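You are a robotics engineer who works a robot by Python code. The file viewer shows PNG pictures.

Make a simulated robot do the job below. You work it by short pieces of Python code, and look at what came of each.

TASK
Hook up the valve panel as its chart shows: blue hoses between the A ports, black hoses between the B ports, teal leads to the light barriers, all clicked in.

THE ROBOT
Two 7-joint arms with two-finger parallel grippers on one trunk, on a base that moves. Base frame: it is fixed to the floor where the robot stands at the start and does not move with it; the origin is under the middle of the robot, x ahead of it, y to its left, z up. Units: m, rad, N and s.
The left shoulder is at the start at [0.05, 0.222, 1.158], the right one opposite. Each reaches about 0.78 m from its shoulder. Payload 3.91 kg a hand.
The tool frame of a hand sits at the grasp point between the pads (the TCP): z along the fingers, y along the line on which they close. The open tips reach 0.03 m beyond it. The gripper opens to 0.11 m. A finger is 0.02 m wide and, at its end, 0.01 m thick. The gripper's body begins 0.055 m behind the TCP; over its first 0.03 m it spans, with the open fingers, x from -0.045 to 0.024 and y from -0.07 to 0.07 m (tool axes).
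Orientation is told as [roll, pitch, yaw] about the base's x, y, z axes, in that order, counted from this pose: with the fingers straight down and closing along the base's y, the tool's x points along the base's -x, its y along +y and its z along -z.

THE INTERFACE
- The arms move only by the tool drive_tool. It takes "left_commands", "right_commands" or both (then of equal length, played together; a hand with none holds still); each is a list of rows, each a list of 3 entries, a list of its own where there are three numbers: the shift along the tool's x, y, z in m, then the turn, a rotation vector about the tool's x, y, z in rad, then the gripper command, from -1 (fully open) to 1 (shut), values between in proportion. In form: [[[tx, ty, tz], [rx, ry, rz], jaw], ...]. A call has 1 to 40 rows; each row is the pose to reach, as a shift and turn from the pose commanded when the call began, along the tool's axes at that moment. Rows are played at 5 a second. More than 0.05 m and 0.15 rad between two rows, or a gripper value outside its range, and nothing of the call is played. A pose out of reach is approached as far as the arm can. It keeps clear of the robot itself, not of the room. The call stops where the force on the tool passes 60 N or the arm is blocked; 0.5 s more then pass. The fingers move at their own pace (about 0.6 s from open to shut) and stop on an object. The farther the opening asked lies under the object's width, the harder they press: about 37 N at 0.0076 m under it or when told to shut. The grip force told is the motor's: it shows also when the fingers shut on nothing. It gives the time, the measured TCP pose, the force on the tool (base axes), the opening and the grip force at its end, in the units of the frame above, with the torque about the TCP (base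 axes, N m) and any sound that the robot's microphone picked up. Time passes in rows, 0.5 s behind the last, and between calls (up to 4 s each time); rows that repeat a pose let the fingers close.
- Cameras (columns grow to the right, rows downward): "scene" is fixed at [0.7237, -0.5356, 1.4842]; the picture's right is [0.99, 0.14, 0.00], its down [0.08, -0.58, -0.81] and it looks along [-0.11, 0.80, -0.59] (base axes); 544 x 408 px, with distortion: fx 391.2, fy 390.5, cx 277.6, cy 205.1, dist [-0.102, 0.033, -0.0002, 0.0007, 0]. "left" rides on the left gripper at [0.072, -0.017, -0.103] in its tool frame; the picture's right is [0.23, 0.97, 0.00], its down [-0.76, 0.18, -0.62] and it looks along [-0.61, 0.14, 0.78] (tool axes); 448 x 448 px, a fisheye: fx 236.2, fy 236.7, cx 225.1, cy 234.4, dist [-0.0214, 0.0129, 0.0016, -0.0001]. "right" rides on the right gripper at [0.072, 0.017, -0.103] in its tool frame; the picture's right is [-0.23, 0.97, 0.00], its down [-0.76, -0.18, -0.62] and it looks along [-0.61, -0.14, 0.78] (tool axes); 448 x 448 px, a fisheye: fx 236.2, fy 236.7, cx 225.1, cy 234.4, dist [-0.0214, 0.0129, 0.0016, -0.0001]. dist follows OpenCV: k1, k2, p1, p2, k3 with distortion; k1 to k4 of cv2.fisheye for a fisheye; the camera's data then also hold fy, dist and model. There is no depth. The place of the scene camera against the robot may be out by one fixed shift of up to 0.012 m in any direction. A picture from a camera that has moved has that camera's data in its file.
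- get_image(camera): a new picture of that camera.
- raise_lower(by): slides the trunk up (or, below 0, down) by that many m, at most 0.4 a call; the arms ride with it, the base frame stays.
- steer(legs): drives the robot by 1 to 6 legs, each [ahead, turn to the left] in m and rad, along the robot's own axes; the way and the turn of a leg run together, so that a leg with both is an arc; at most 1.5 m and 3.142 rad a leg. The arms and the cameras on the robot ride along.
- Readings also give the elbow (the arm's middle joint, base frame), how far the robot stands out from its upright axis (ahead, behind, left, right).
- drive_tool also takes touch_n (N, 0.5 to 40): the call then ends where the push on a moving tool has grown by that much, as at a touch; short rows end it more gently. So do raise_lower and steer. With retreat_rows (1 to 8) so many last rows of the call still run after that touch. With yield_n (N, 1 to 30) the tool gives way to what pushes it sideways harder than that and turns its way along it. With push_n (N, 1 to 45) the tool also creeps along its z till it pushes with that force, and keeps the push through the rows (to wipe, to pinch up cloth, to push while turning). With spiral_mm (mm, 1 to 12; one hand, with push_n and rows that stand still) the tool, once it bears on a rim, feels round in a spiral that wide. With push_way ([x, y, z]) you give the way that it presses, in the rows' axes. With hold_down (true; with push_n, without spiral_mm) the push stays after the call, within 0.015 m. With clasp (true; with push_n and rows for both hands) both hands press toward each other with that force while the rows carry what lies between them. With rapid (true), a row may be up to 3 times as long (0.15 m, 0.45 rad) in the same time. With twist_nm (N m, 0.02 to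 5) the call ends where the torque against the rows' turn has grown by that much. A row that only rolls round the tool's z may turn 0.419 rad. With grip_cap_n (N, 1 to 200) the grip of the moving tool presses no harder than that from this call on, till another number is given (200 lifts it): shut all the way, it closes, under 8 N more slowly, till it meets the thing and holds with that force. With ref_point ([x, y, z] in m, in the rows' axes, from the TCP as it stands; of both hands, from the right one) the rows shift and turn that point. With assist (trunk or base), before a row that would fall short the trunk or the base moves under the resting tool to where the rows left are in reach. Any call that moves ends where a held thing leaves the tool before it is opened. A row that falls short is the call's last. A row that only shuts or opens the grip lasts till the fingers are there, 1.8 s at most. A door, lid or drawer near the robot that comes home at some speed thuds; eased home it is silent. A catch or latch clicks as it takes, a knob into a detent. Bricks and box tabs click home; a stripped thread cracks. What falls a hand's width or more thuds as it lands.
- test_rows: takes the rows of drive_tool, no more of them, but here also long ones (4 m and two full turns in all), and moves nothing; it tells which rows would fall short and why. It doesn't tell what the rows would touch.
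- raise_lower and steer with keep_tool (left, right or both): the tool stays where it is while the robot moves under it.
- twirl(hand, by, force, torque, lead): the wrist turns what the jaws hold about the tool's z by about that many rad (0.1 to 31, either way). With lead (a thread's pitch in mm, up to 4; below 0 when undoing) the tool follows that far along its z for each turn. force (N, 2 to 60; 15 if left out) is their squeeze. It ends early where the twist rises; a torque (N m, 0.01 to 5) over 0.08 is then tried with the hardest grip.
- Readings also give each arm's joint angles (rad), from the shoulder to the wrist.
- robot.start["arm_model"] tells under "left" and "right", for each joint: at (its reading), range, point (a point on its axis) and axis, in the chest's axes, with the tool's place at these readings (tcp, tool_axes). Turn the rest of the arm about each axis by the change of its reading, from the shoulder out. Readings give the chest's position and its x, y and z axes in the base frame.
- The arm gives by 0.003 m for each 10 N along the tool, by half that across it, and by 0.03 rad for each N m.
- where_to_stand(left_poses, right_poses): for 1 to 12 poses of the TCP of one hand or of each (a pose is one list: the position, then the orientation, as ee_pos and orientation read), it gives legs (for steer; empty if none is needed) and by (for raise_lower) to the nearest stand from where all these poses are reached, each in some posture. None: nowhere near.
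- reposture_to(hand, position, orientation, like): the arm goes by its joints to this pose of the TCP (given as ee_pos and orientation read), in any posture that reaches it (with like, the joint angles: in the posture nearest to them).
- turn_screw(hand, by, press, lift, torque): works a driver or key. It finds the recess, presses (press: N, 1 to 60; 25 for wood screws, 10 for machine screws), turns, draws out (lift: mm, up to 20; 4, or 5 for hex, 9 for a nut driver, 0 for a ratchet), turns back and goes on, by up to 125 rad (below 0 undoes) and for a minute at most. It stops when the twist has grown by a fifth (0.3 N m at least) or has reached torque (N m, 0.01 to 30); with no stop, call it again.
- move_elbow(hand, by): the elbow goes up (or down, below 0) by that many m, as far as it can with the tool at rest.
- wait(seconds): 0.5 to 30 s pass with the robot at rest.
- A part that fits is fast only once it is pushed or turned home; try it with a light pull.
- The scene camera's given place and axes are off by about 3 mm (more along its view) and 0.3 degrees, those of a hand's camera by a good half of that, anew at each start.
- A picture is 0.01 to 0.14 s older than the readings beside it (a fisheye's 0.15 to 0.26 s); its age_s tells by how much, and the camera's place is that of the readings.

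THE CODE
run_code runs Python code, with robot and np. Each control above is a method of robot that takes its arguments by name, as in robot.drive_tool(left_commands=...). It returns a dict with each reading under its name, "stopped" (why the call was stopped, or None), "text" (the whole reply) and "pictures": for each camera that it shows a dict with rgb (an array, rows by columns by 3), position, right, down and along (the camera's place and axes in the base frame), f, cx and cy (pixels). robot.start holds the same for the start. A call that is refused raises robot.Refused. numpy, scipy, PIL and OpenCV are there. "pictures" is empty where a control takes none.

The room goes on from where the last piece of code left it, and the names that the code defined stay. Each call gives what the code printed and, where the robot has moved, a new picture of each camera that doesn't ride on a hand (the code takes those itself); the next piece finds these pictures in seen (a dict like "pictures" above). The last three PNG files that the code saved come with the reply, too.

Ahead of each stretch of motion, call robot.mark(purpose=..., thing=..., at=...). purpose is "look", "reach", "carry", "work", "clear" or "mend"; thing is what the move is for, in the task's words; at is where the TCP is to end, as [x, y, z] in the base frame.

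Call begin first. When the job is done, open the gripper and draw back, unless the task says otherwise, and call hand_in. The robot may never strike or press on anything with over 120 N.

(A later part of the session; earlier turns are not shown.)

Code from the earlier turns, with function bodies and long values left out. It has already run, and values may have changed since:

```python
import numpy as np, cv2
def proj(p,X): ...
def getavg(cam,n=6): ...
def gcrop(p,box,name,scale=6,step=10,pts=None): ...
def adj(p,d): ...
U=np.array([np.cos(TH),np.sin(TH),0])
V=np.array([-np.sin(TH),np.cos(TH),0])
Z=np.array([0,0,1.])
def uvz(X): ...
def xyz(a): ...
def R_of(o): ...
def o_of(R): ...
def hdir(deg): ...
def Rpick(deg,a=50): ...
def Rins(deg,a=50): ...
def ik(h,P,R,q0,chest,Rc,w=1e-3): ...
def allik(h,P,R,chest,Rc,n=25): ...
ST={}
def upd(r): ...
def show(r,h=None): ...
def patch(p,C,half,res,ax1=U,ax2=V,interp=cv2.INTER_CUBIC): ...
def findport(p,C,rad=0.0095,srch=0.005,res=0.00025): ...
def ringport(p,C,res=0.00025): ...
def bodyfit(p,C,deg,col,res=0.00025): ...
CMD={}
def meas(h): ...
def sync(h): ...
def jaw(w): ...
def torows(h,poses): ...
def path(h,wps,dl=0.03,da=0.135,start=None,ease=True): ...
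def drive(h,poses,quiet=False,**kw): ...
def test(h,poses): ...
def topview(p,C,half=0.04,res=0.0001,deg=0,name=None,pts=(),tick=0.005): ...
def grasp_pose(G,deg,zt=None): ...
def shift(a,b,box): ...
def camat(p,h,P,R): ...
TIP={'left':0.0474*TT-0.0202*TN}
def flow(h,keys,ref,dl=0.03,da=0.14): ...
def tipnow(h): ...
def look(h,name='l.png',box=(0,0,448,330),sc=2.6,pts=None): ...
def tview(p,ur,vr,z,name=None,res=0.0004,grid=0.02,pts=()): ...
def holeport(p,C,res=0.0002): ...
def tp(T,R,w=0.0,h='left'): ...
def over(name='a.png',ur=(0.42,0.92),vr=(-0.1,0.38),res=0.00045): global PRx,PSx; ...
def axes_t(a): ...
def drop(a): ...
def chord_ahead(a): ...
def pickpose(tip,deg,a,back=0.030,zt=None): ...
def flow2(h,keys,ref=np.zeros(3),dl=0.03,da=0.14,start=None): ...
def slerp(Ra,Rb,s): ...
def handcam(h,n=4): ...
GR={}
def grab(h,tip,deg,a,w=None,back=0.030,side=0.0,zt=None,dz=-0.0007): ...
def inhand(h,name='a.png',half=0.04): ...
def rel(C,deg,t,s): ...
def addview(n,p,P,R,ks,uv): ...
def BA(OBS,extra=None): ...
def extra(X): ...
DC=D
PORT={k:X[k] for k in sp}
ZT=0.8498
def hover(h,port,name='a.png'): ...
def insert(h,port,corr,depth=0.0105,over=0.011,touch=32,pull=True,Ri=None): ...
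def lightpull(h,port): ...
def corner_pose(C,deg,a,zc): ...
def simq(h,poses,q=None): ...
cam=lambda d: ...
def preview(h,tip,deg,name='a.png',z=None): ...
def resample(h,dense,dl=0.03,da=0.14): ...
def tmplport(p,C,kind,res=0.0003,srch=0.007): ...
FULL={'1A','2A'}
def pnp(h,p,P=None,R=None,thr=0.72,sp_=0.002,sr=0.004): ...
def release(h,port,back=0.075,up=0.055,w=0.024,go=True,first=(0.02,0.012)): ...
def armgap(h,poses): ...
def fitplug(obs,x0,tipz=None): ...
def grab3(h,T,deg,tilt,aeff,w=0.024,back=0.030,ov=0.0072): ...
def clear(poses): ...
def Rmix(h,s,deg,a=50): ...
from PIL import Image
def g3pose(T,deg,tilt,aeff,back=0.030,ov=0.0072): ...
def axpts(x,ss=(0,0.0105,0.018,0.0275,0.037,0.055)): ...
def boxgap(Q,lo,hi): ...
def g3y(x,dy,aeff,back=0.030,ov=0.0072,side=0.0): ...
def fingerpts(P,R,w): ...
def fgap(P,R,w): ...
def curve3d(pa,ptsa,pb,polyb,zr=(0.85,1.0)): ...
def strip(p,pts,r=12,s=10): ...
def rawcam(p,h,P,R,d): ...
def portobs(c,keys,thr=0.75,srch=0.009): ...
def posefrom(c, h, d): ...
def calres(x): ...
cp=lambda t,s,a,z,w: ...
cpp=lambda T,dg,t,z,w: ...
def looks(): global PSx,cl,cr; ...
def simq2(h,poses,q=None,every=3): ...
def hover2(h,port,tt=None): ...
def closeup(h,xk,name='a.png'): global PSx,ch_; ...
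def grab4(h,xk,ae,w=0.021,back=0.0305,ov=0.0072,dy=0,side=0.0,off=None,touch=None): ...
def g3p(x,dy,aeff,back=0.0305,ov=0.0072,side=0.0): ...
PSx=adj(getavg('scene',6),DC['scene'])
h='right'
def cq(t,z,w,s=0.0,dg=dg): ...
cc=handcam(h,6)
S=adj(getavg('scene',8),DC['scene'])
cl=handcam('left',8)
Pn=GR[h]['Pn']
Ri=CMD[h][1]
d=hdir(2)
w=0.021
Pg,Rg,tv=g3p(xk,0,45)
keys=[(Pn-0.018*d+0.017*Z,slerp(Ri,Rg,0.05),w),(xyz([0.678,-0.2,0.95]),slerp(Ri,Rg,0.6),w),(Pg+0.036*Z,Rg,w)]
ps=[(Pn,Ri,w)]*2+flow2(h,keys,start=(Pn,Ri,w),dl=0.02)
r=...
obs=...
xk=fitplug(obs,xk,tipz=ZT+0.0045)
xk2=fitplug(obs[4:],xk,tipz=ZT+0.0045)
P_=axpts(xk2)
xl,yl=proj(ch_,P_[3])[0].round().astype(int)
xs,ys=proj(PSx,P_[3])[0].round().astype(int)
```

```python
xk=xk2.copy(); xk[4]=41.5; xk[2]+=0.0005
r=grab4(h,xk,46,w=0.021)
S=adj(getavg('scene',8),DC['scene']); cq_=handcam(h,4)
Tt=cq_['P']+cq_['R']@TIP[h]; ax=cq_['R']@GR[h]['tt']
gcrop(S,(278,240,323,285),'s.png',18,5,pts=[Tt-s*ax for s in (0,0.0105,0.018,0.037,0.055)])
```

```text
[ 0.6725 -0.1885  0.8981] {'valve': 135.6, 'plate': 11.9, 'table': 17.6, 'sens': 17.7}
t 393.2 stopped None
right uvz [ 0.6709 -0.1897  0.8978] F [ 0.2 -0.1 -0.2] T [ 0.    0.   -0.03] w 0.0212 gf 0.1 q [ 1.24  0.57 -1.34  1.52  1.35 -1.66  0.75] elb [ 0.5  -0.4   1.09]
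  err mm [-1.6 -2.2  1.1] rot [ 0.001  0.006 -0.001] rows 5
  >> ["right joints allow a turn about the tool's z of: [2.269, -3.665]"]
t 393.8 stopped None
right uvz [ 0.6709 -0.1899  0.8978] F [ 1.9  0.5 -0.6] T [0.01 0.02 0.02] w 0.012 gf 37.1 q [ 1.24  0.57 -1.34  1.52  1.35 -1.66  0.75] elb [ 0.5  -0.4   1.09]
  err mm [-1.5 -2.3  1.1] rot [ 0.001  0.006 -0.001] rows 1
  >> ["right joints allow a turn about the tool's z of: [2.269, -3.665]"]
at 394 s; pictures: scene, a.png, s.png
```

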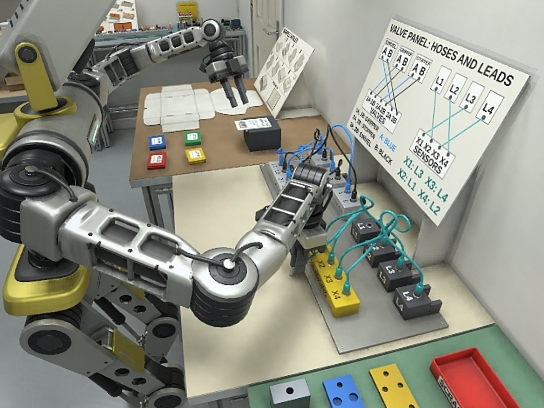

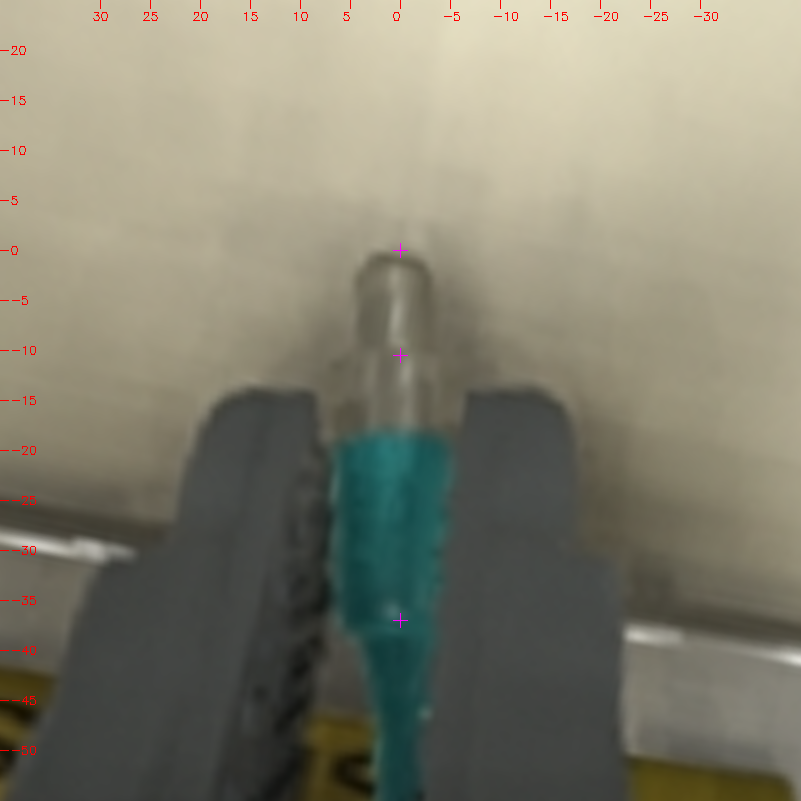

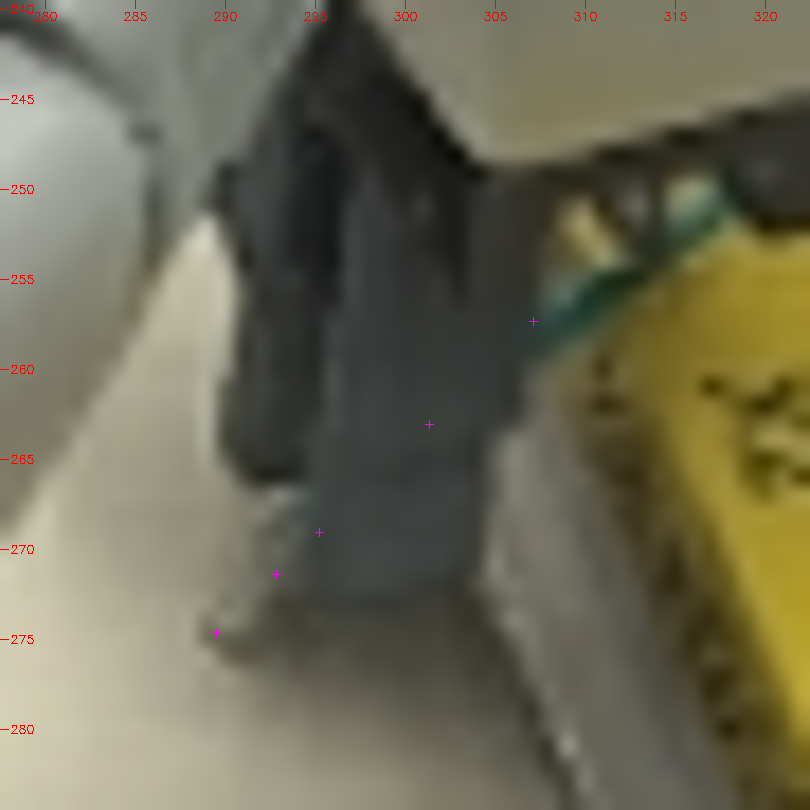

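```python
TIP[h]=TIP[h]-0.0003*GR[h]['tt']; TIP[h][1]=-0.0002
Ra=CMD[h][1]; Ri=Rins(-12,45); Ta=tipnow(h); Pp=PORT['L1']
keys=[(xyz([0.657,-0.183,0.892]),slerp(Ra,Ri,0.2),0),(xyz([0.695,-0.128,0.938]),slerp(Ra,Ri,0.68),0),(xyz([0.775,-0.098,0.947]),slerp(Ra,Ri,0.95),0),(xyz([0.845,-0.105,0.93]),Ri,0),(Pp+0.016*Z,Ri,0)]
ps=flow2(h,keys,ref=TIP[h],dl=0.025)
simq(h,ps); test(h,ps)
for P,R,_ in ps:
    print(uvz(P+R@TIP[h]).round(3),'cam',uvz(P+R@[0.072,0.017,-0.103]).round(3),'loL',uvz(P+R@[0.024,0.07,-0.055]).round(3),'loR',uvz(P+R@[0.024,-0.07,-0.055]).round(3),'hiR',uvz(P+R@[-0.045,-0.07,-0.055]).round(3))
print({k:uvz(PORT[k]).round(3) for k in ('3B','SB','X1','L2')})
```

```text
0 [ 1.26  0.61 -1.32  1.63  1.31 -1.66  0.86] 0.0 [ 0.49 -0.41  1.09]
4 [ 1.34  0.51 -1.35  1.88  0.91 -1.68  1.35] 0.0 [ 0.51 -0.38  1.11]
8 [ 1.37  0.32 -1.43  1.55  0.63 -1.52  1.4 ] 0.0 [ 0.53 -0.33  1.11]
12 [ 1.34  0.26 -1.45  1.23  0.6  -1.28  1.29] 0.0 [ 0.53 -0.31  1.1 ]
13 [ 1.34  0.26 -1.45  1.22  0.6  -1.27  1.29] 0.0 [ 0.53 -0.31  1.1 ]
14 every row is in reach
[ 0.654 -0.188  0.875] cam [ 0.595 -0.176  1.023] loL [ 0.636 -0.118  0.975] loR [ 0.654 -0.257  0.977] hiR [ 0.722 -0.248  0.978]
[ 0.658 -0.181  0.896] cam [ 0.583 -0.165  1.037] loL [ 0.632 -0.11   0.994] loR [ 0.643 -0.249  0.998] hiR [ 0.711 -0.244  1.007]
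[ 0.667 -0.166  0.914] cam [ 0.575 -0.146  1.045] loL [ 0.632 -0.093  1.008] loR [ 0.635 -0.233  1.013] hiR [ 0.702 -0.231  1.03 ]
[ 0.68  -0.147  0.929] cam [ 0.574 -0.122  1.047] loL [ 0.638 -0.072  1.017] loR [ 0.633 -0.212  1.023] hiR [ 0.697 -0.213  1.048]
[ 0.694 -0.129  0.938] cam [ 0.575 -0.097  1.041] loL [ 0.645 -0.051  1.02 ] loR [ 0.633 -0.19   1.025] hiR [ 0.693 -0.194  1.059]
[ 0.716 -0.113  0.943] cam [ 0.59  -0.078  1.036] loL [ 0.663 -0.034  1.021] loR [ 0.646 -0.173  1.025] hiR [ 0.703 -0.179  1.063]
[ 0.742 -0.104  0.945] cam [ 0.611 -0.064  1.03 ] loL [ 0.686 -0.022  1.02 ] loR [ 0.664 -0.161  1.023] hiR [ 0.718 -0.168  1.065]
[ 0.77  -0.098  0.947] cam [ 0.634 -0.055  1.021] loL [ 0.71  -0.015  1.017] loR [ 0.685 -0.153  1.018] hiR [ 0.735 -0.162  1.064]
[ 0.796 -0.098  0.945] cam [ 0.659 -0.052  1.015] loL [ 0.735 -0.014  1.013] loR [ 0.708 -0.151  1.014] hiR [ 0.757 -0.16   1.061]
[ 0.82  -0.099  0.939] cam [ 0.682 -0.053  1.007] loL [ 0.76  -0.015  1.006] loR [ 0.731 -0.152  1.007] hiR [ 0.78  -0.162  1.055]
[ 0.844 -0.104  0.931] cam [ 0.705 -0.057  0.997] loL [ 0.783 -0.02   0.997] loR [ 0.753 -0.157  0.997] hiR [ 0.801 -0.167  1.046]
[ 0.861 -0.117  0.918] cam [ 0.723 -0.07   0.985] loL [ 0.8   -0.032  0.985] loR [ 0.771 -0.169  0.985] hiR [ 0.819 -0.179  1.033]
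[ 0.866 -0.123  0.913] cam [ 0.728 -0.076  0.98 ] loL [ 0.805 -0.038  0.98 ] loR [ 0.776 -0.175  0.98 ] hiR [ 0.824 -0.185  1.028]
[ 0.867 -0.123  0.913] cam [ 0.728 -0.076  0.979] loL [ 0.805 -0.038  0.979] loR [ 0.776 -0.175  0.979] hiR [ 0.824 -0.186  1.028]
{'3B': array([0.738, 0.003, 0.893]), 'SB': array([ 0.867, -0.024,  0.9  ]), 'X1': array([ 0.737, -0.167,  0.889]), 'L2': array([ 0.866, -0.197,  0.897])}
at 394 s; pictures: scene
```

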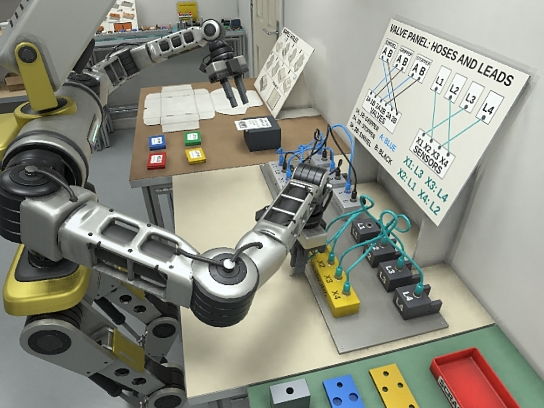

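```python
robot.mark(purpose='carry',thing='teal lead to port L1',at=list(ps[-1][0]))
r=drive(h,ps[:9])
cc=handcam(h,4); gcrop(cc,(0,0,448,300),'l.png',2.4,20)
S=adj(getavg('scene',6),DC['scene']); gcrop(S,(270,160,440,320),'s.png',7,10)
cl=handcam('left',6); gcrop(cl,(100,170,280,290),'a.png',6,10)
```

```text
t 396.1 stopped None
right uvz [ 0.7774 -0.0944  0.9889] F [-0.4  0.3  0. ] T [ 0.01 -0.03  0.02] w 0.012 gf 36.8 q [ 1.39  0.31 -1.44  1.54  0.66 -1.52  1.4 ] elb [ 0.53 -0.33  1.11]
  err mm [ 1.5 -1.2 -0.9] rot [-0.005  0.005 -0.   ] rows 9
  >> ["right joints allow a turn about the tool's z of: [2.443, -4.887]"]
at 396 s; pictures: scene, l.png, s.png, a.png
```

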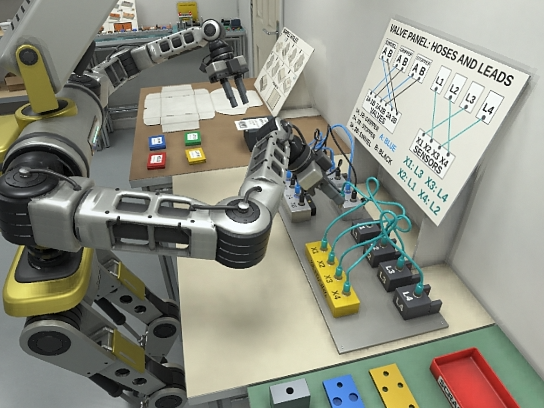

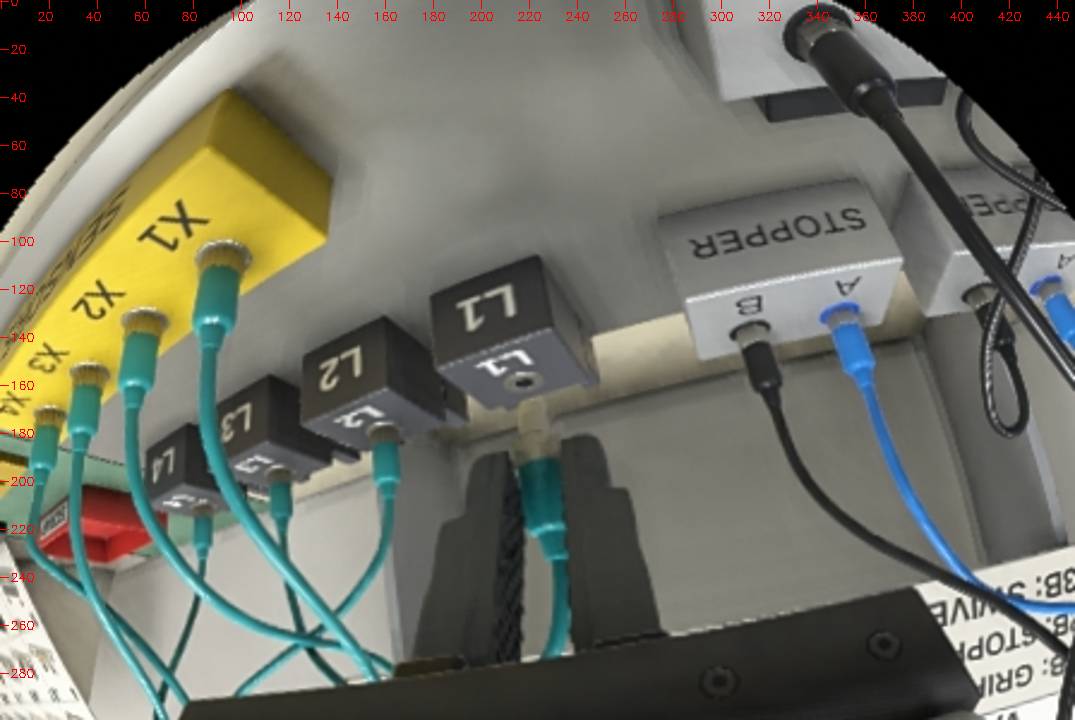

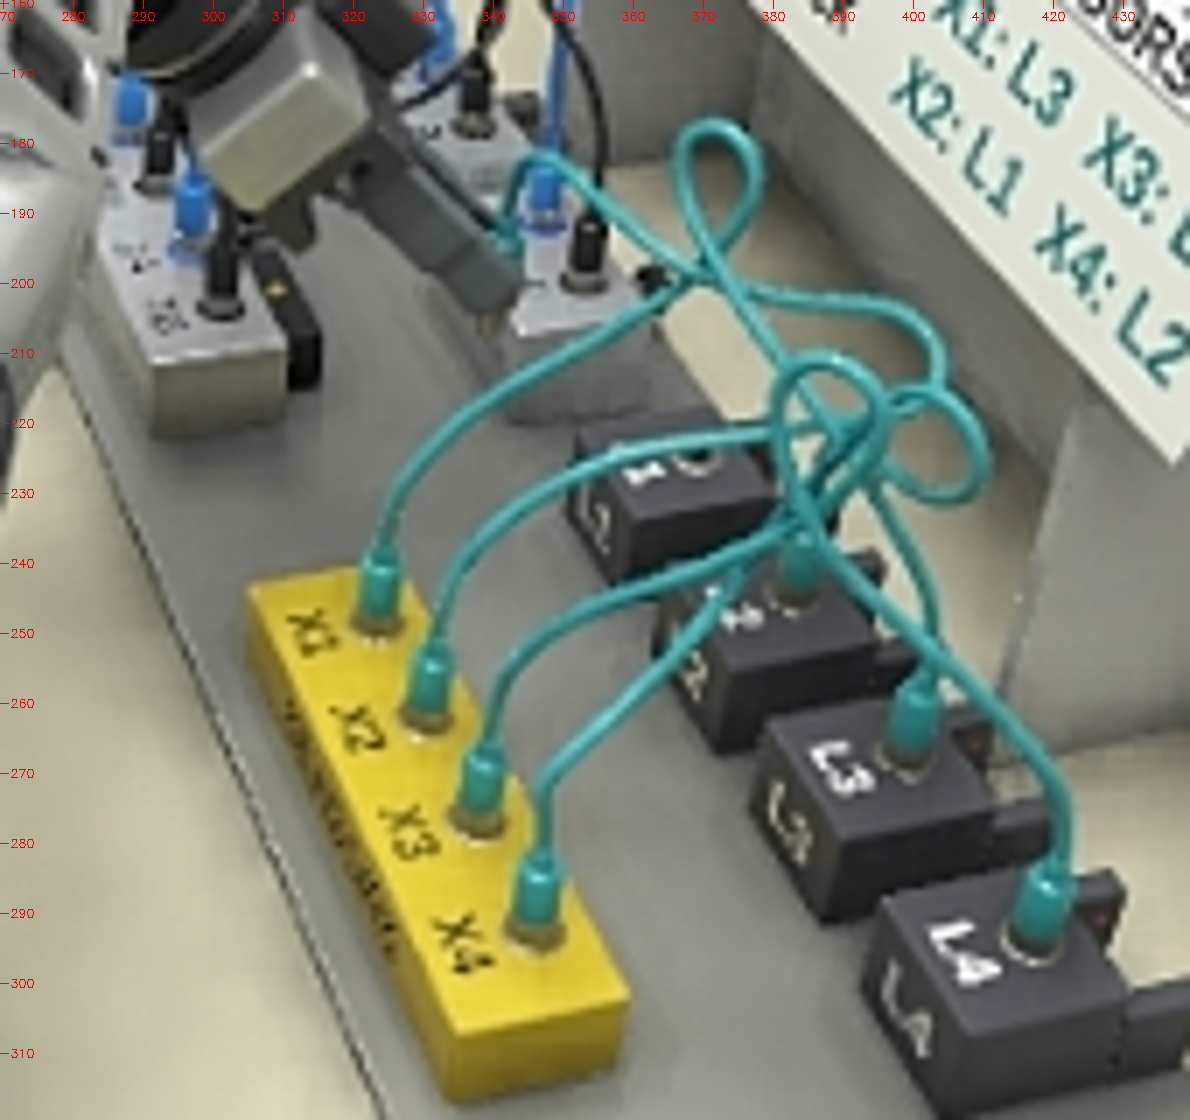

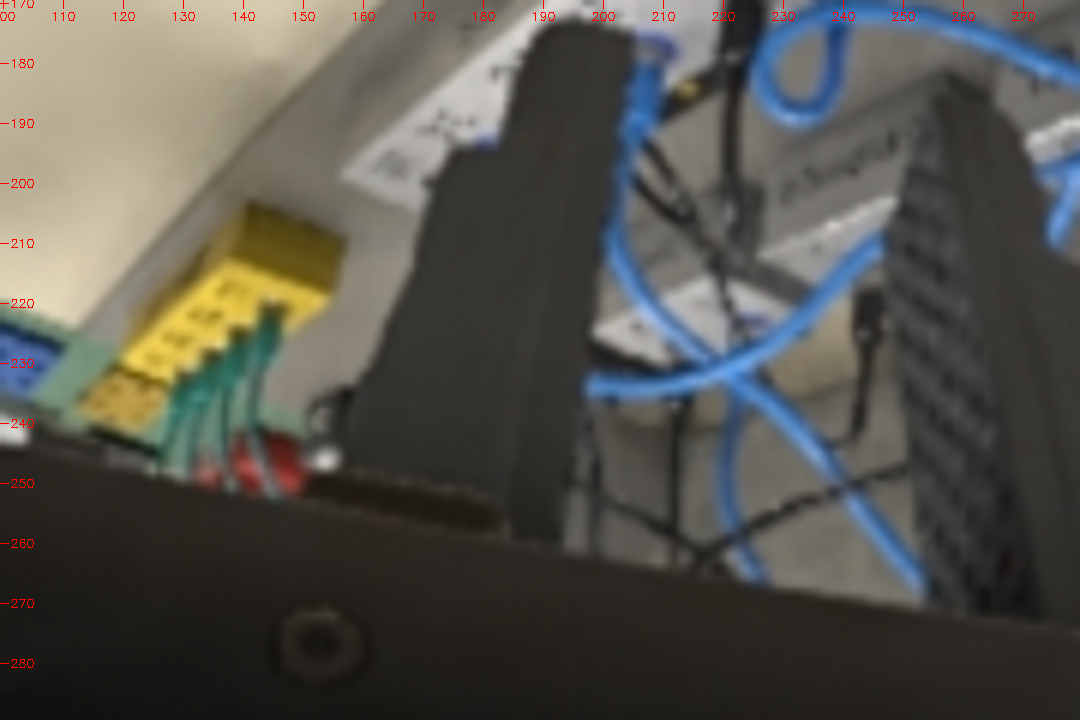

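```python
r=drive(h,ps[9:])
e,cc=hover2(h,'L1')
S=adj(getavg('scene',6),DC['scene']); gcrop(S,(270,160,440,320),'s.png',7,10)
```

```text
t 397.4 stopped None
right uvz [ 0.8468 -0.1197  0.957 ] F [-0.2  0.2  0.1] T [ 0.01 -0.01  0.  ] w 0.012 gf 37.0 q [ 1.36  0.26 -1.47  1.22  0.62 -1.27  1.29] elb [ 0.53 -0.31  1.1 ]
  err mm [ 1.3 -1.2 -0. ] rot [-0.002  0.004  0.003] rows 5
  >> ["right joints allow a turn about the tool's z of: [2.443, -4.712]"]
no ports
tip-port [ 0.5 -0.6 15.9]
at 397 s; pictures: scene, l.png, a.png, s.png
```

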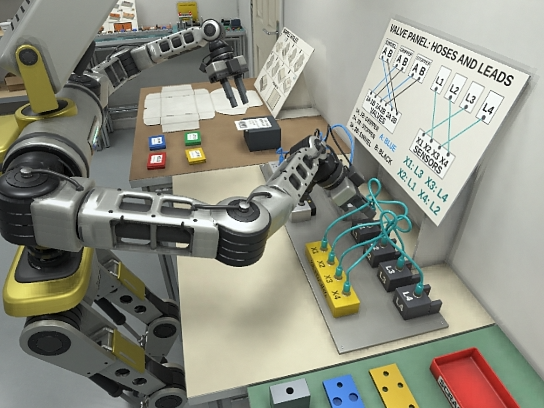

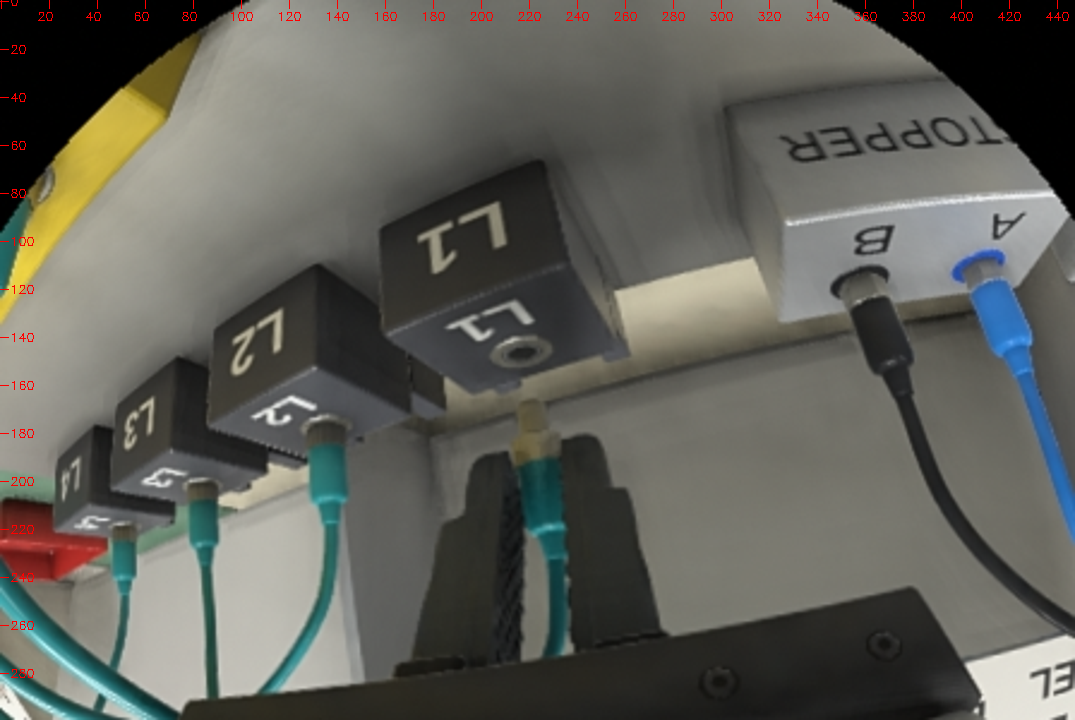

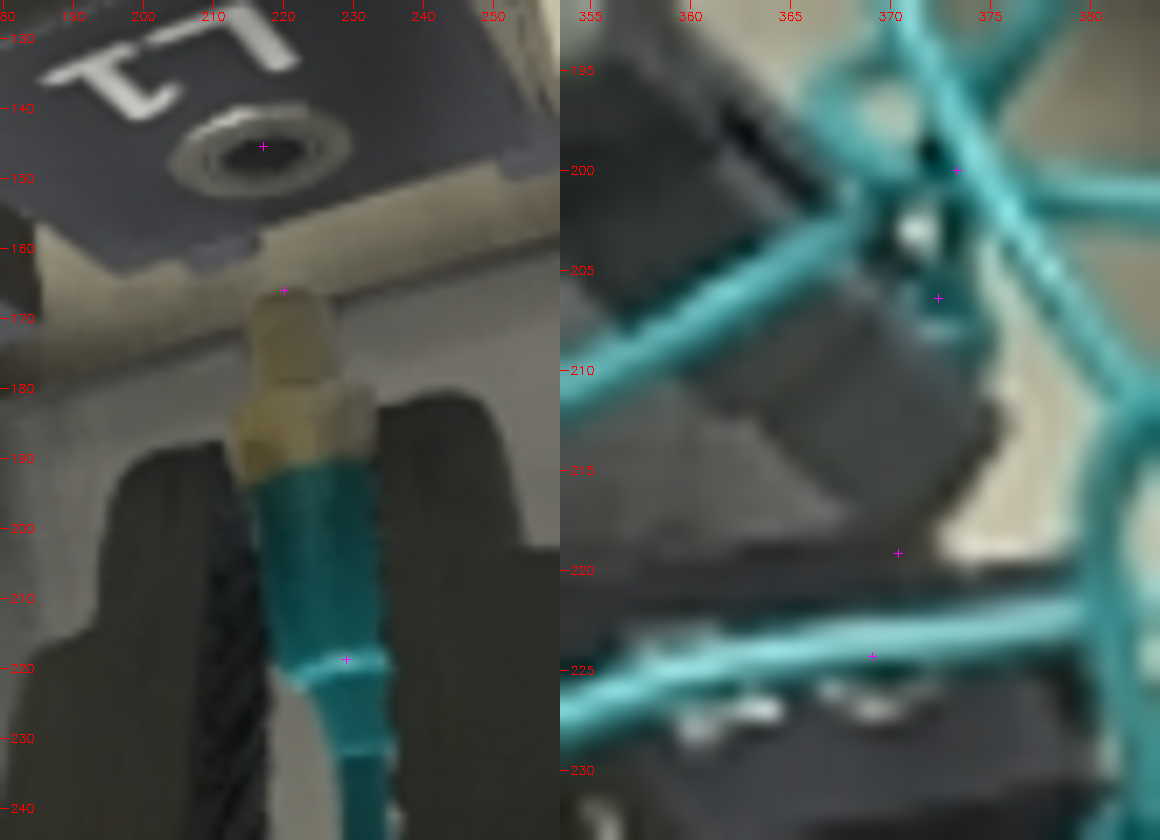

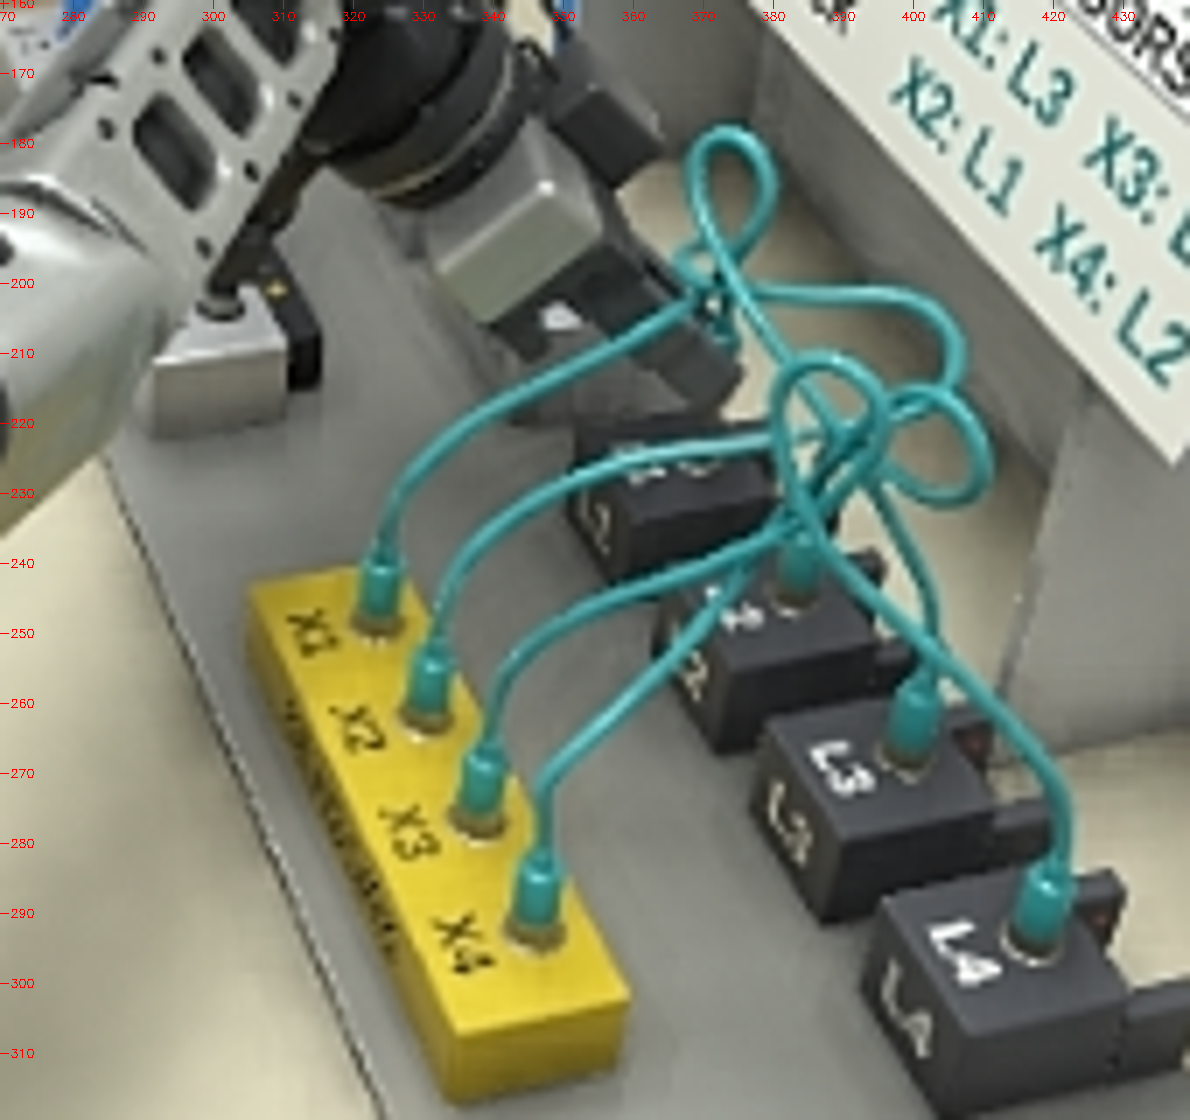

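```python
ok=insert(h,'L1',0.0*U+0.0003*V,touch=24,over=0.009)
print(ok)
if ok: FULL.add('L1')
cc=handcam(h,4); gcrop(cc,(0,0,448,300),'l.png',2.4,20)
S=adj(getavg('scene',6),DC['scene']); gcrop(S,(270,160,440,320),'s.png',7,10)
```

```text
t 400.2 stopped None
right uvz [ 0.8453 -0.1179  0.9302] F [-3.9 -1.4 12.9] T [-0.06 -0.15 -0.01] w 0.012 gf 36.8 q [ 1.31  0.25 -1.5   1.2   0.56 -1.22  1.34] elb [ 0.53 -0.31  1.09]
  err mm [-0.3  0.3  8.7] rot [-0.003 -0.012  0.001] rows 12
  >> ["right joints allow a turn about the tool's z of: [2.443, -4.712]", 'heard: snap']
PRESS tip-port [  0.3   0.5 -10.6] snap True
t 401.2 stopped None
right uvz [ 0.845  -0.1185  0.9298] F [ 4.5  2.7 -5.6] T [ 0.14 -0.09  0.11] w 0.012 gf 36.9 q [ 1.32  0.26 -1.49  1.2   0.58 -1.23  1.32] elb [ 0.53 -0.32  1.09]
  err mm [-0.5 -0.3 -5.4] rot [0.002 0.005 0.007] rows 4
  >> ["right joints allow a turn about the tool's z of: [2.443, -4.712]"]
PULL F -5.6 rise mm -0.4 tip-port [ -0.8   0.4 -11.4]
True
at 401 s; pictures: scene, l.png, s.png
```

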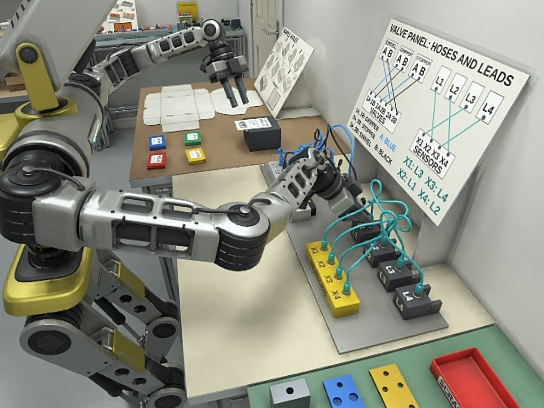

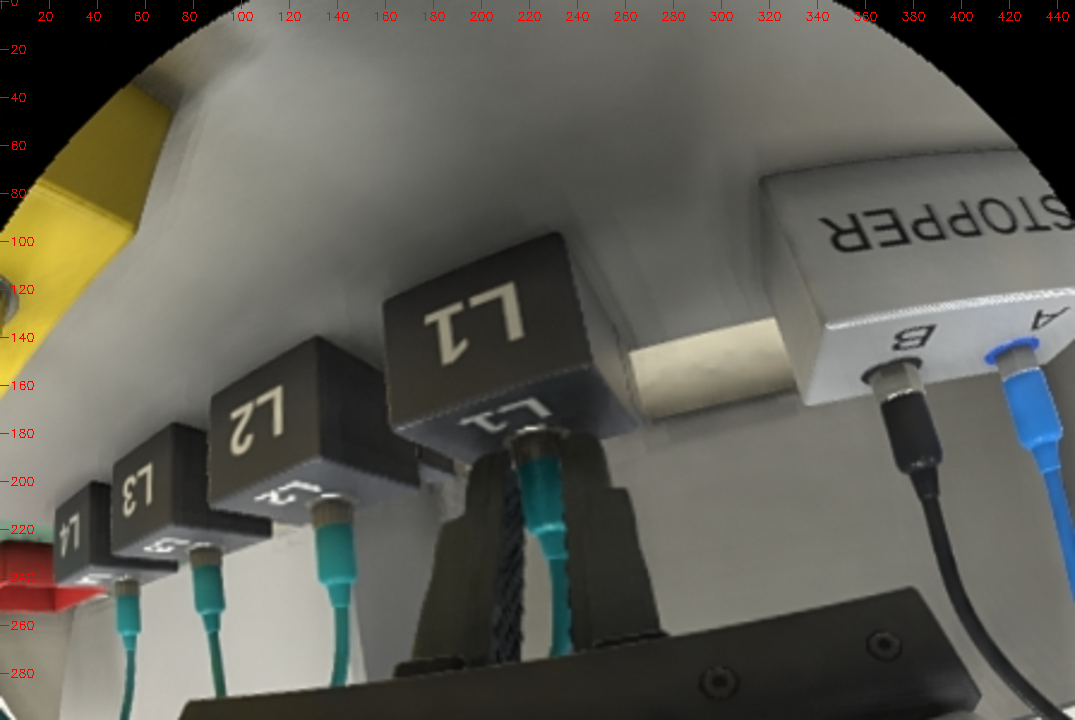

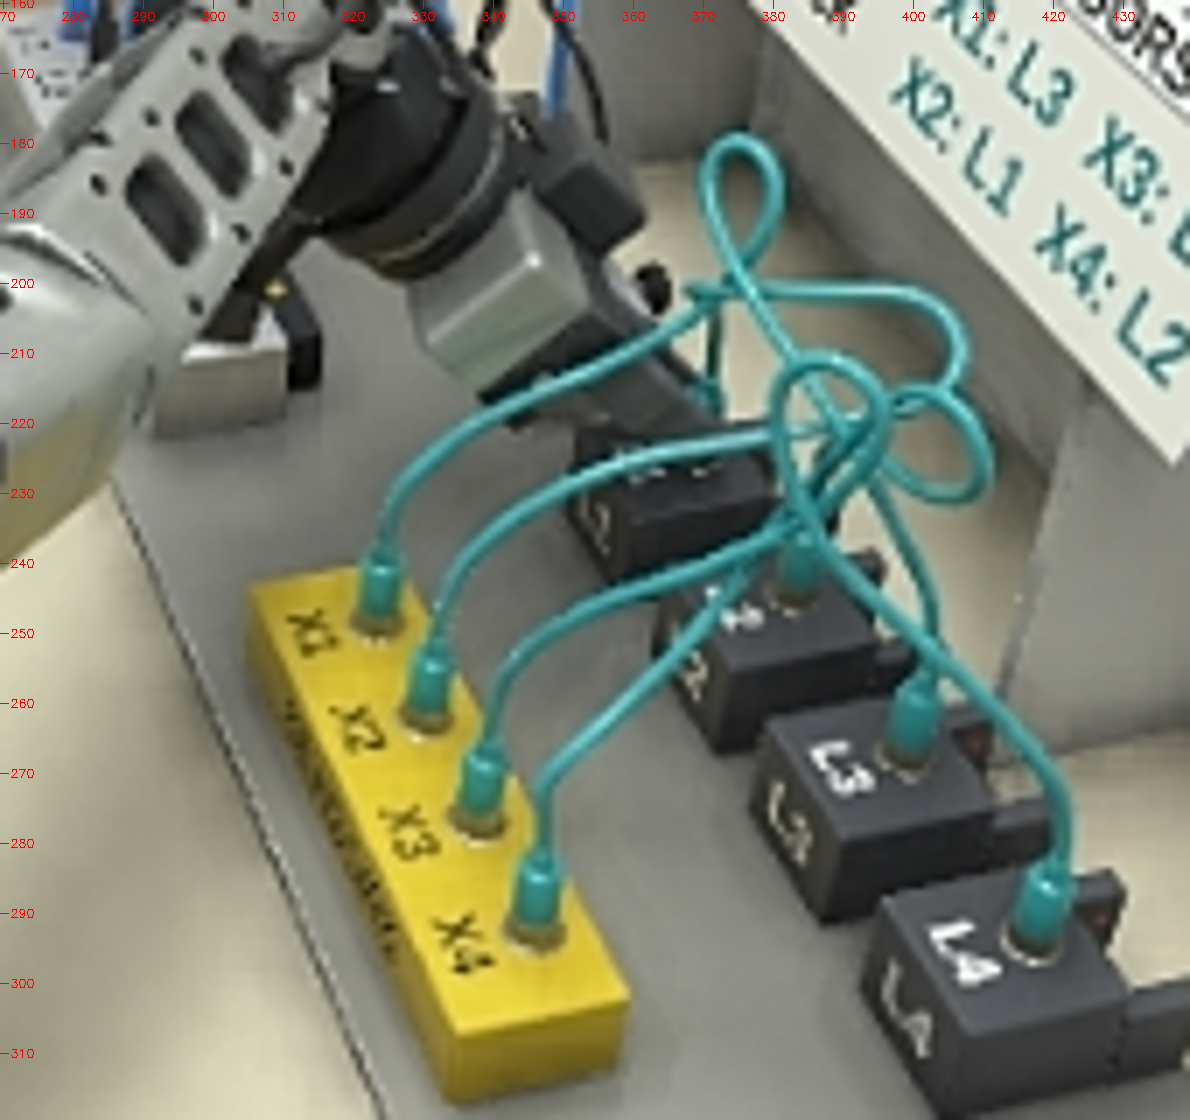

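```python
Pn=GR[h]['Pn']; Ri=CMD[h][1]; d=hdir(-12); w=0.021
keys=[(Pn-0.018*d+0.014*Z,Ri,w),(xyz([0.775,-0.098,0.99]),Ri,0.024),(xyz([0.68,-0.10,1.025]),Rins(-5,48),0.04),(xyz([0.61,-0.115,1.05]),Rins(2,52),0.08)]
ps=[(Pn,Ri,w)]*2+flow2(h,keys,start=(Pn,Ri,w),dl=0.028)
simq(h,ps); test(h,ps); armgap(h,ps[::3])
robot.mark(purpose='clear',thing='teal plug in L1',at=list(ps[-1][0]))
r=drive(h,ps)
cc=handcam(h,6); gcrop(cc,(0,60,448,320),'l.png',3.2,20)
S=adj(getavg('scene',8),DC['scene']); gcrop(S,(260,110,460,330),'s.png',6,10)
cl=handcam('left',6); gcrop(cl,(120,110,340,290),'a.png',6,10)
```

```text
0 [ 1.31  0.25 -1.49  1.2   0.57 -1.23  1.33] 0.0 [ 0.53 -0.31  1.09]
4 [ 1.37  0.33 -1.46  1.52  0.6  -1.47  1.42] 0.0 [ 0.53 -0.33  1.11]
8 [ 1.41  0.45 -1.41  1.95  0.72 -1.69  1.49] 0.0 [ 0.52 -0.37  1.12]
12 [ 1.44  0.56 -1.3   2.26  0.93 -1.8   1.5 ] 0.0 [ 0.51 -0.4   1.14]
13 [ 1.44  0.56 -1.3   2.27  0.93 -1.8   1.5 ] 0.0 [ 0.51 -0.4   1.14]
14 every row is in reach
gap to other arm [0.35 0.33 0.32 0.33 0.35]
t 404.4 stopped None
right uvz [ 0.6096 -0.1174  1.0503] F [-0.1 -0.8  0.3] T [ 0.03 -0.   -0.01] w 0.0793 gf 0.1 q [ 1.44  0.56 -1.3   2.26  0.93 -1.8   1.49] elb [ 0.51 -0.4   1.14]
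  err mm [-0.4 -2.4  0.3] rot [-0.006  0.005  0.002] rows 14
  >> ["right joints allow a turn about the tool's z of: [1.571, -4.887]"]
at 404 s; pictures: scene, l.png, s.png, a.png
```

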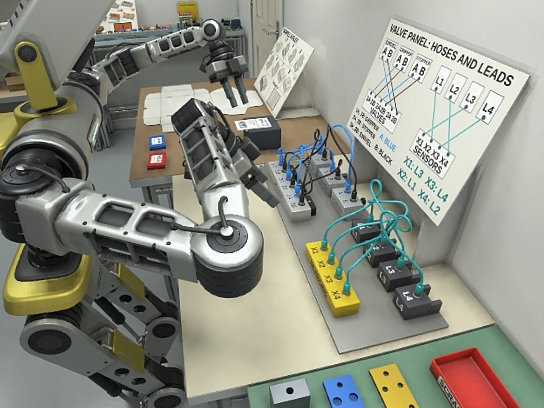

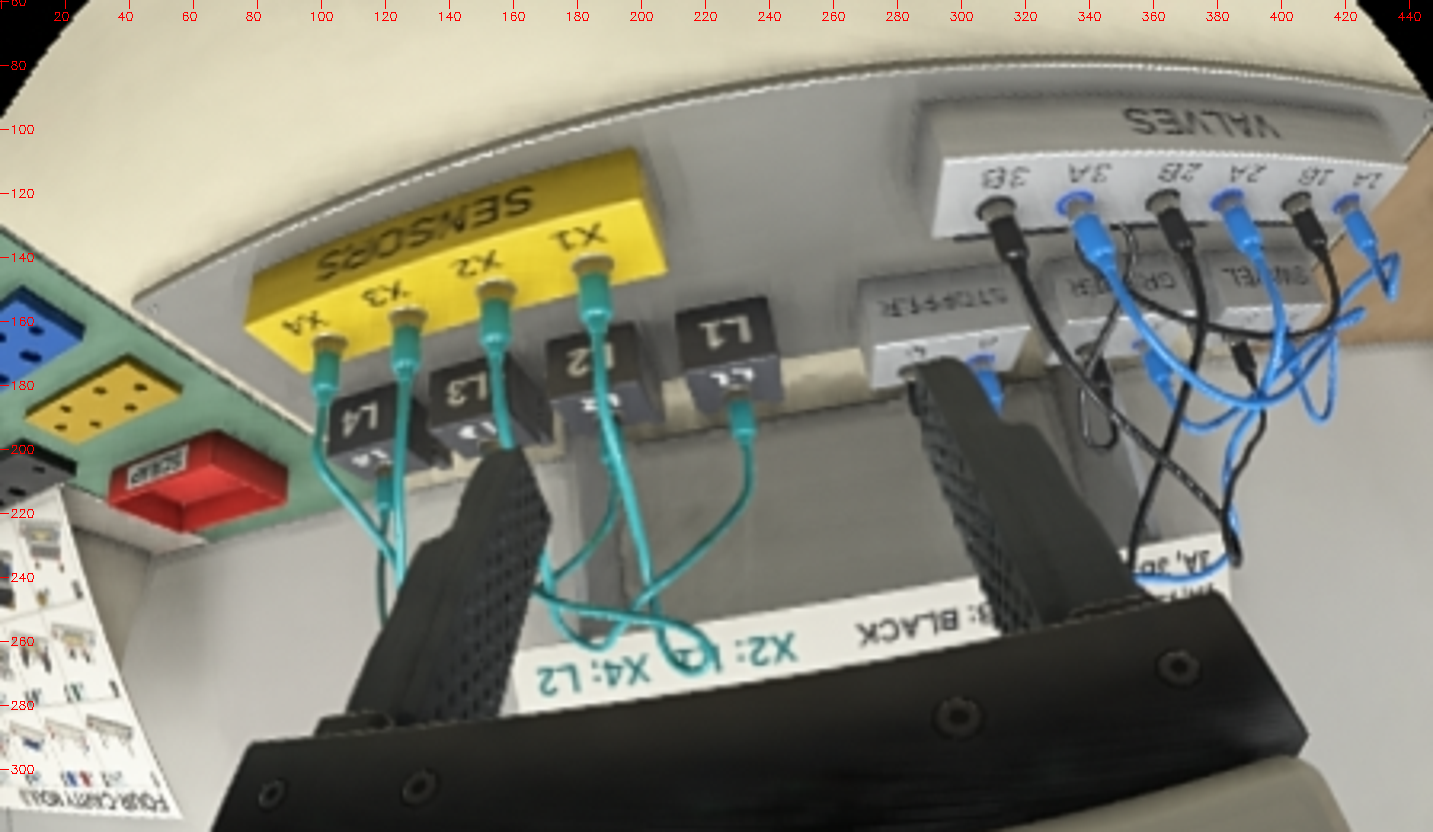

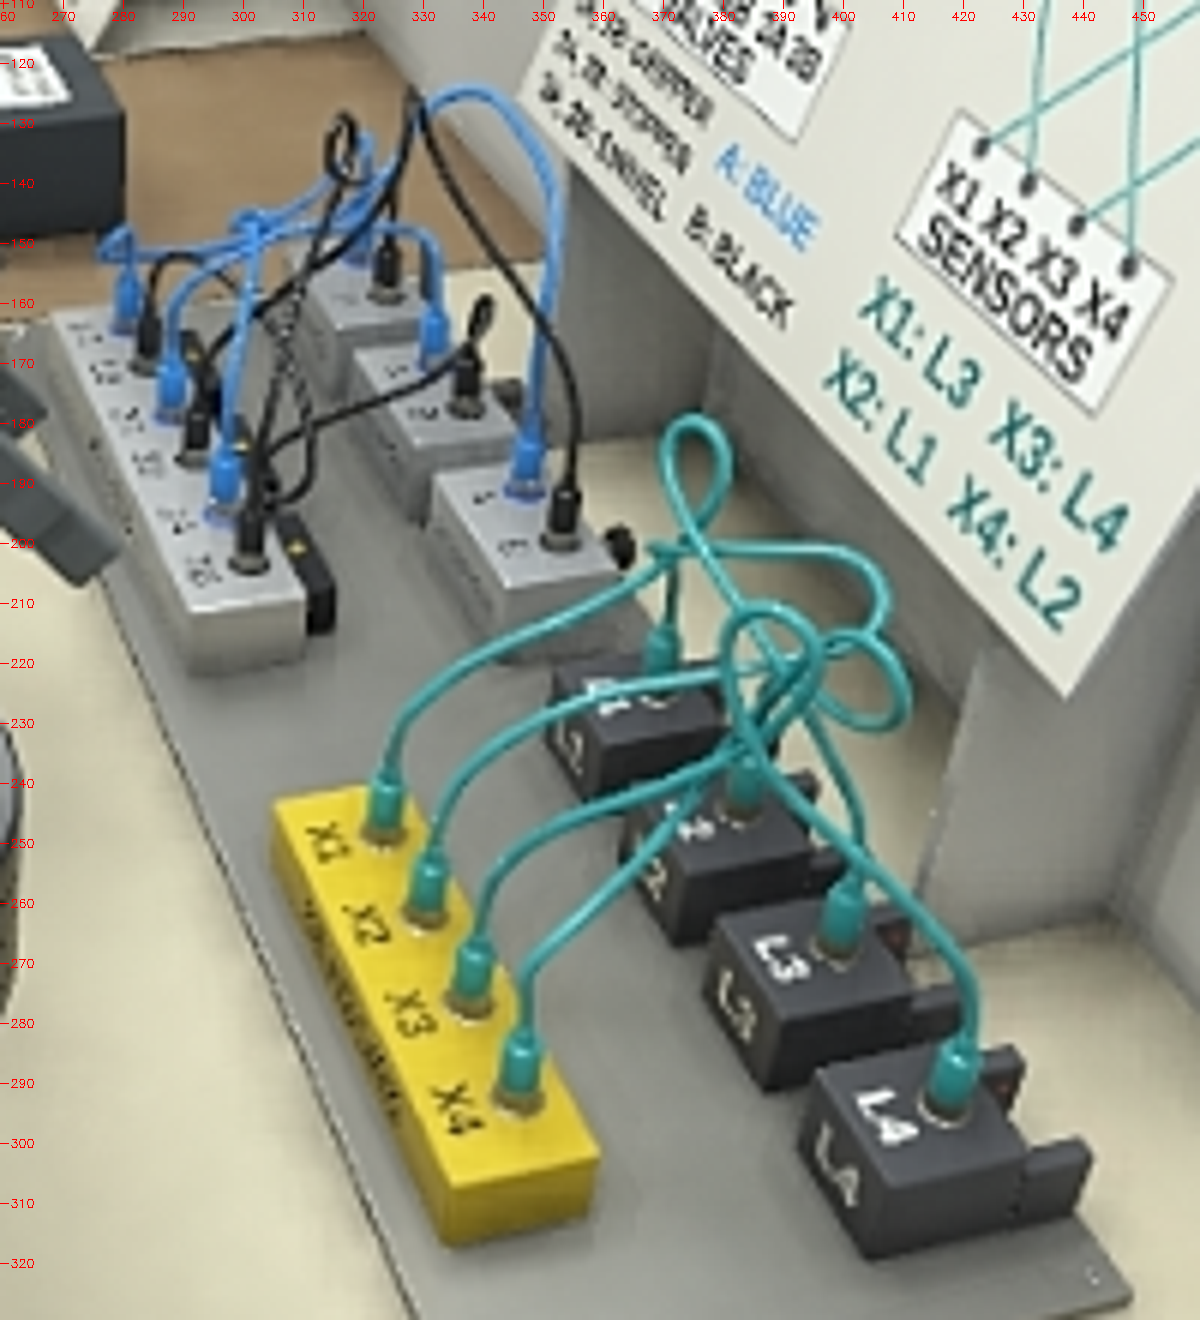

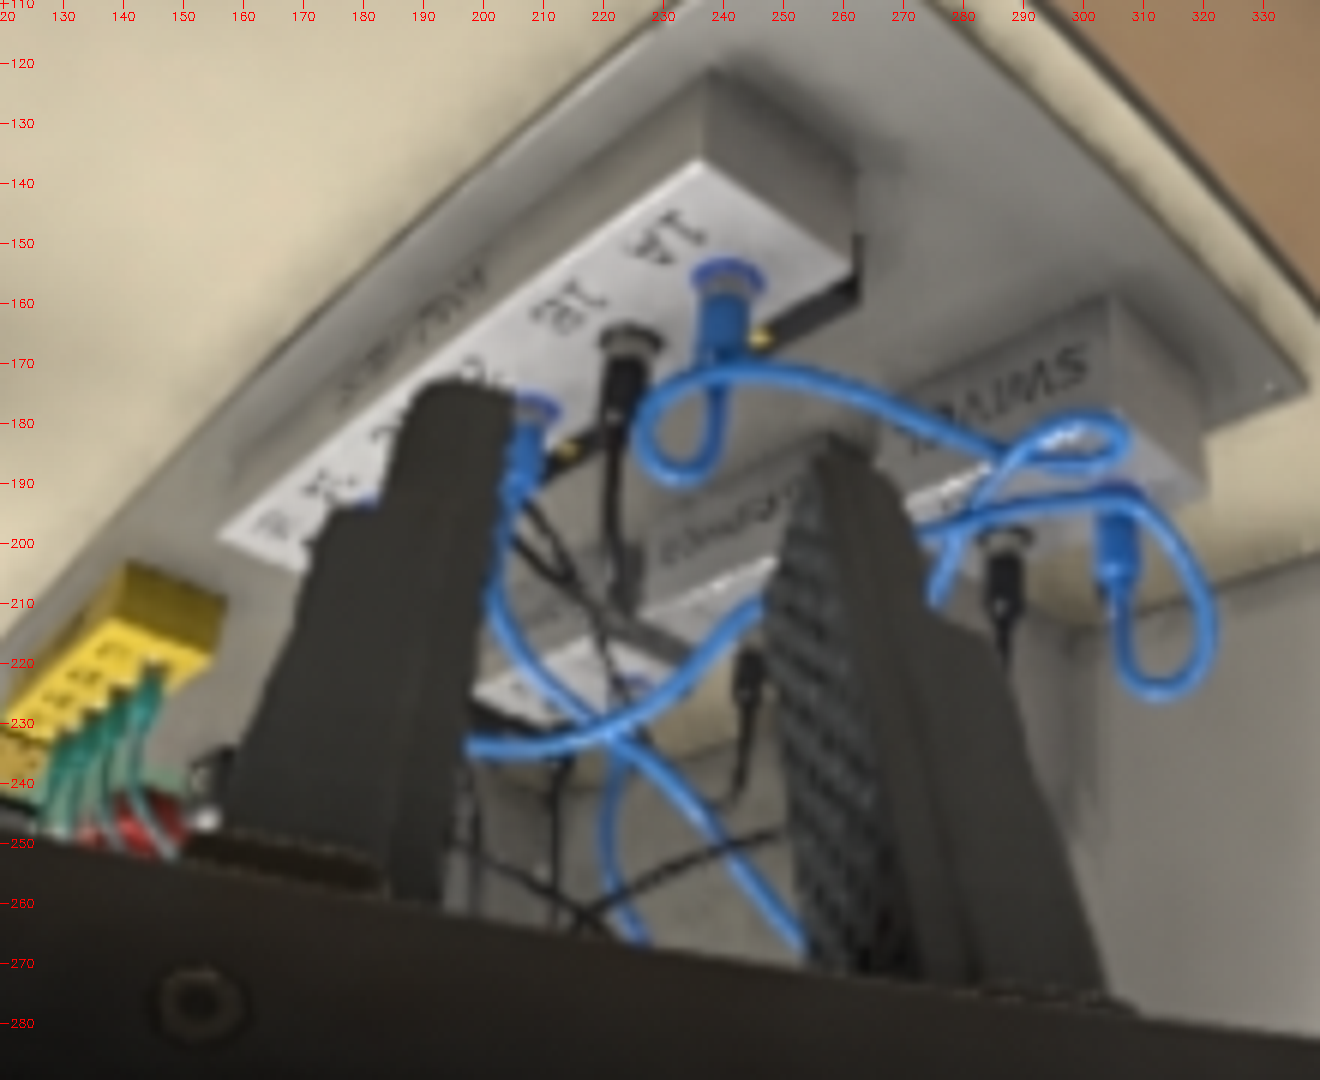

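```python
S=adj(getavg('scene',10),DC['scene'])
tiles=[]
for k,P in PORT.items():
    x,y=proj(S,P)[0].round().astype(int)
    im=gcrop(S,(x-8,y-17,x+8,y+6),None,11,100,pts=[P,P+0.0075*Z,P+0.0265*Z]).copy()
    cv2.putText(im,k,(4,16),0,.55,(255,0,0),2); tiles.append(im)
Image.fromarray(np.vstack([np.hstack(tiles[:10]),np.hstack(tiles[10:])])).save('a.png')
s0=robot.start['pictures']['scene']['rgb']
Image.fromarray(cv2.resize(np.hstack([s0,S['rgb'].astype(np.uint8)]),None,fx=1.7,fy=1.7,interpolation=cv2.INTER_CUBIC)).save('s.png')
print(len(FULL), ST['left_width'], ST['right_width'], ST['left_contact_force'], ST['right_contact_force'])
```

```text
20 0.0294 0.0793 [-0.2, -0.1, -0.2] [0.2, -0.8, 0.3]
at 404 s; pictures: a.png, s.png
```

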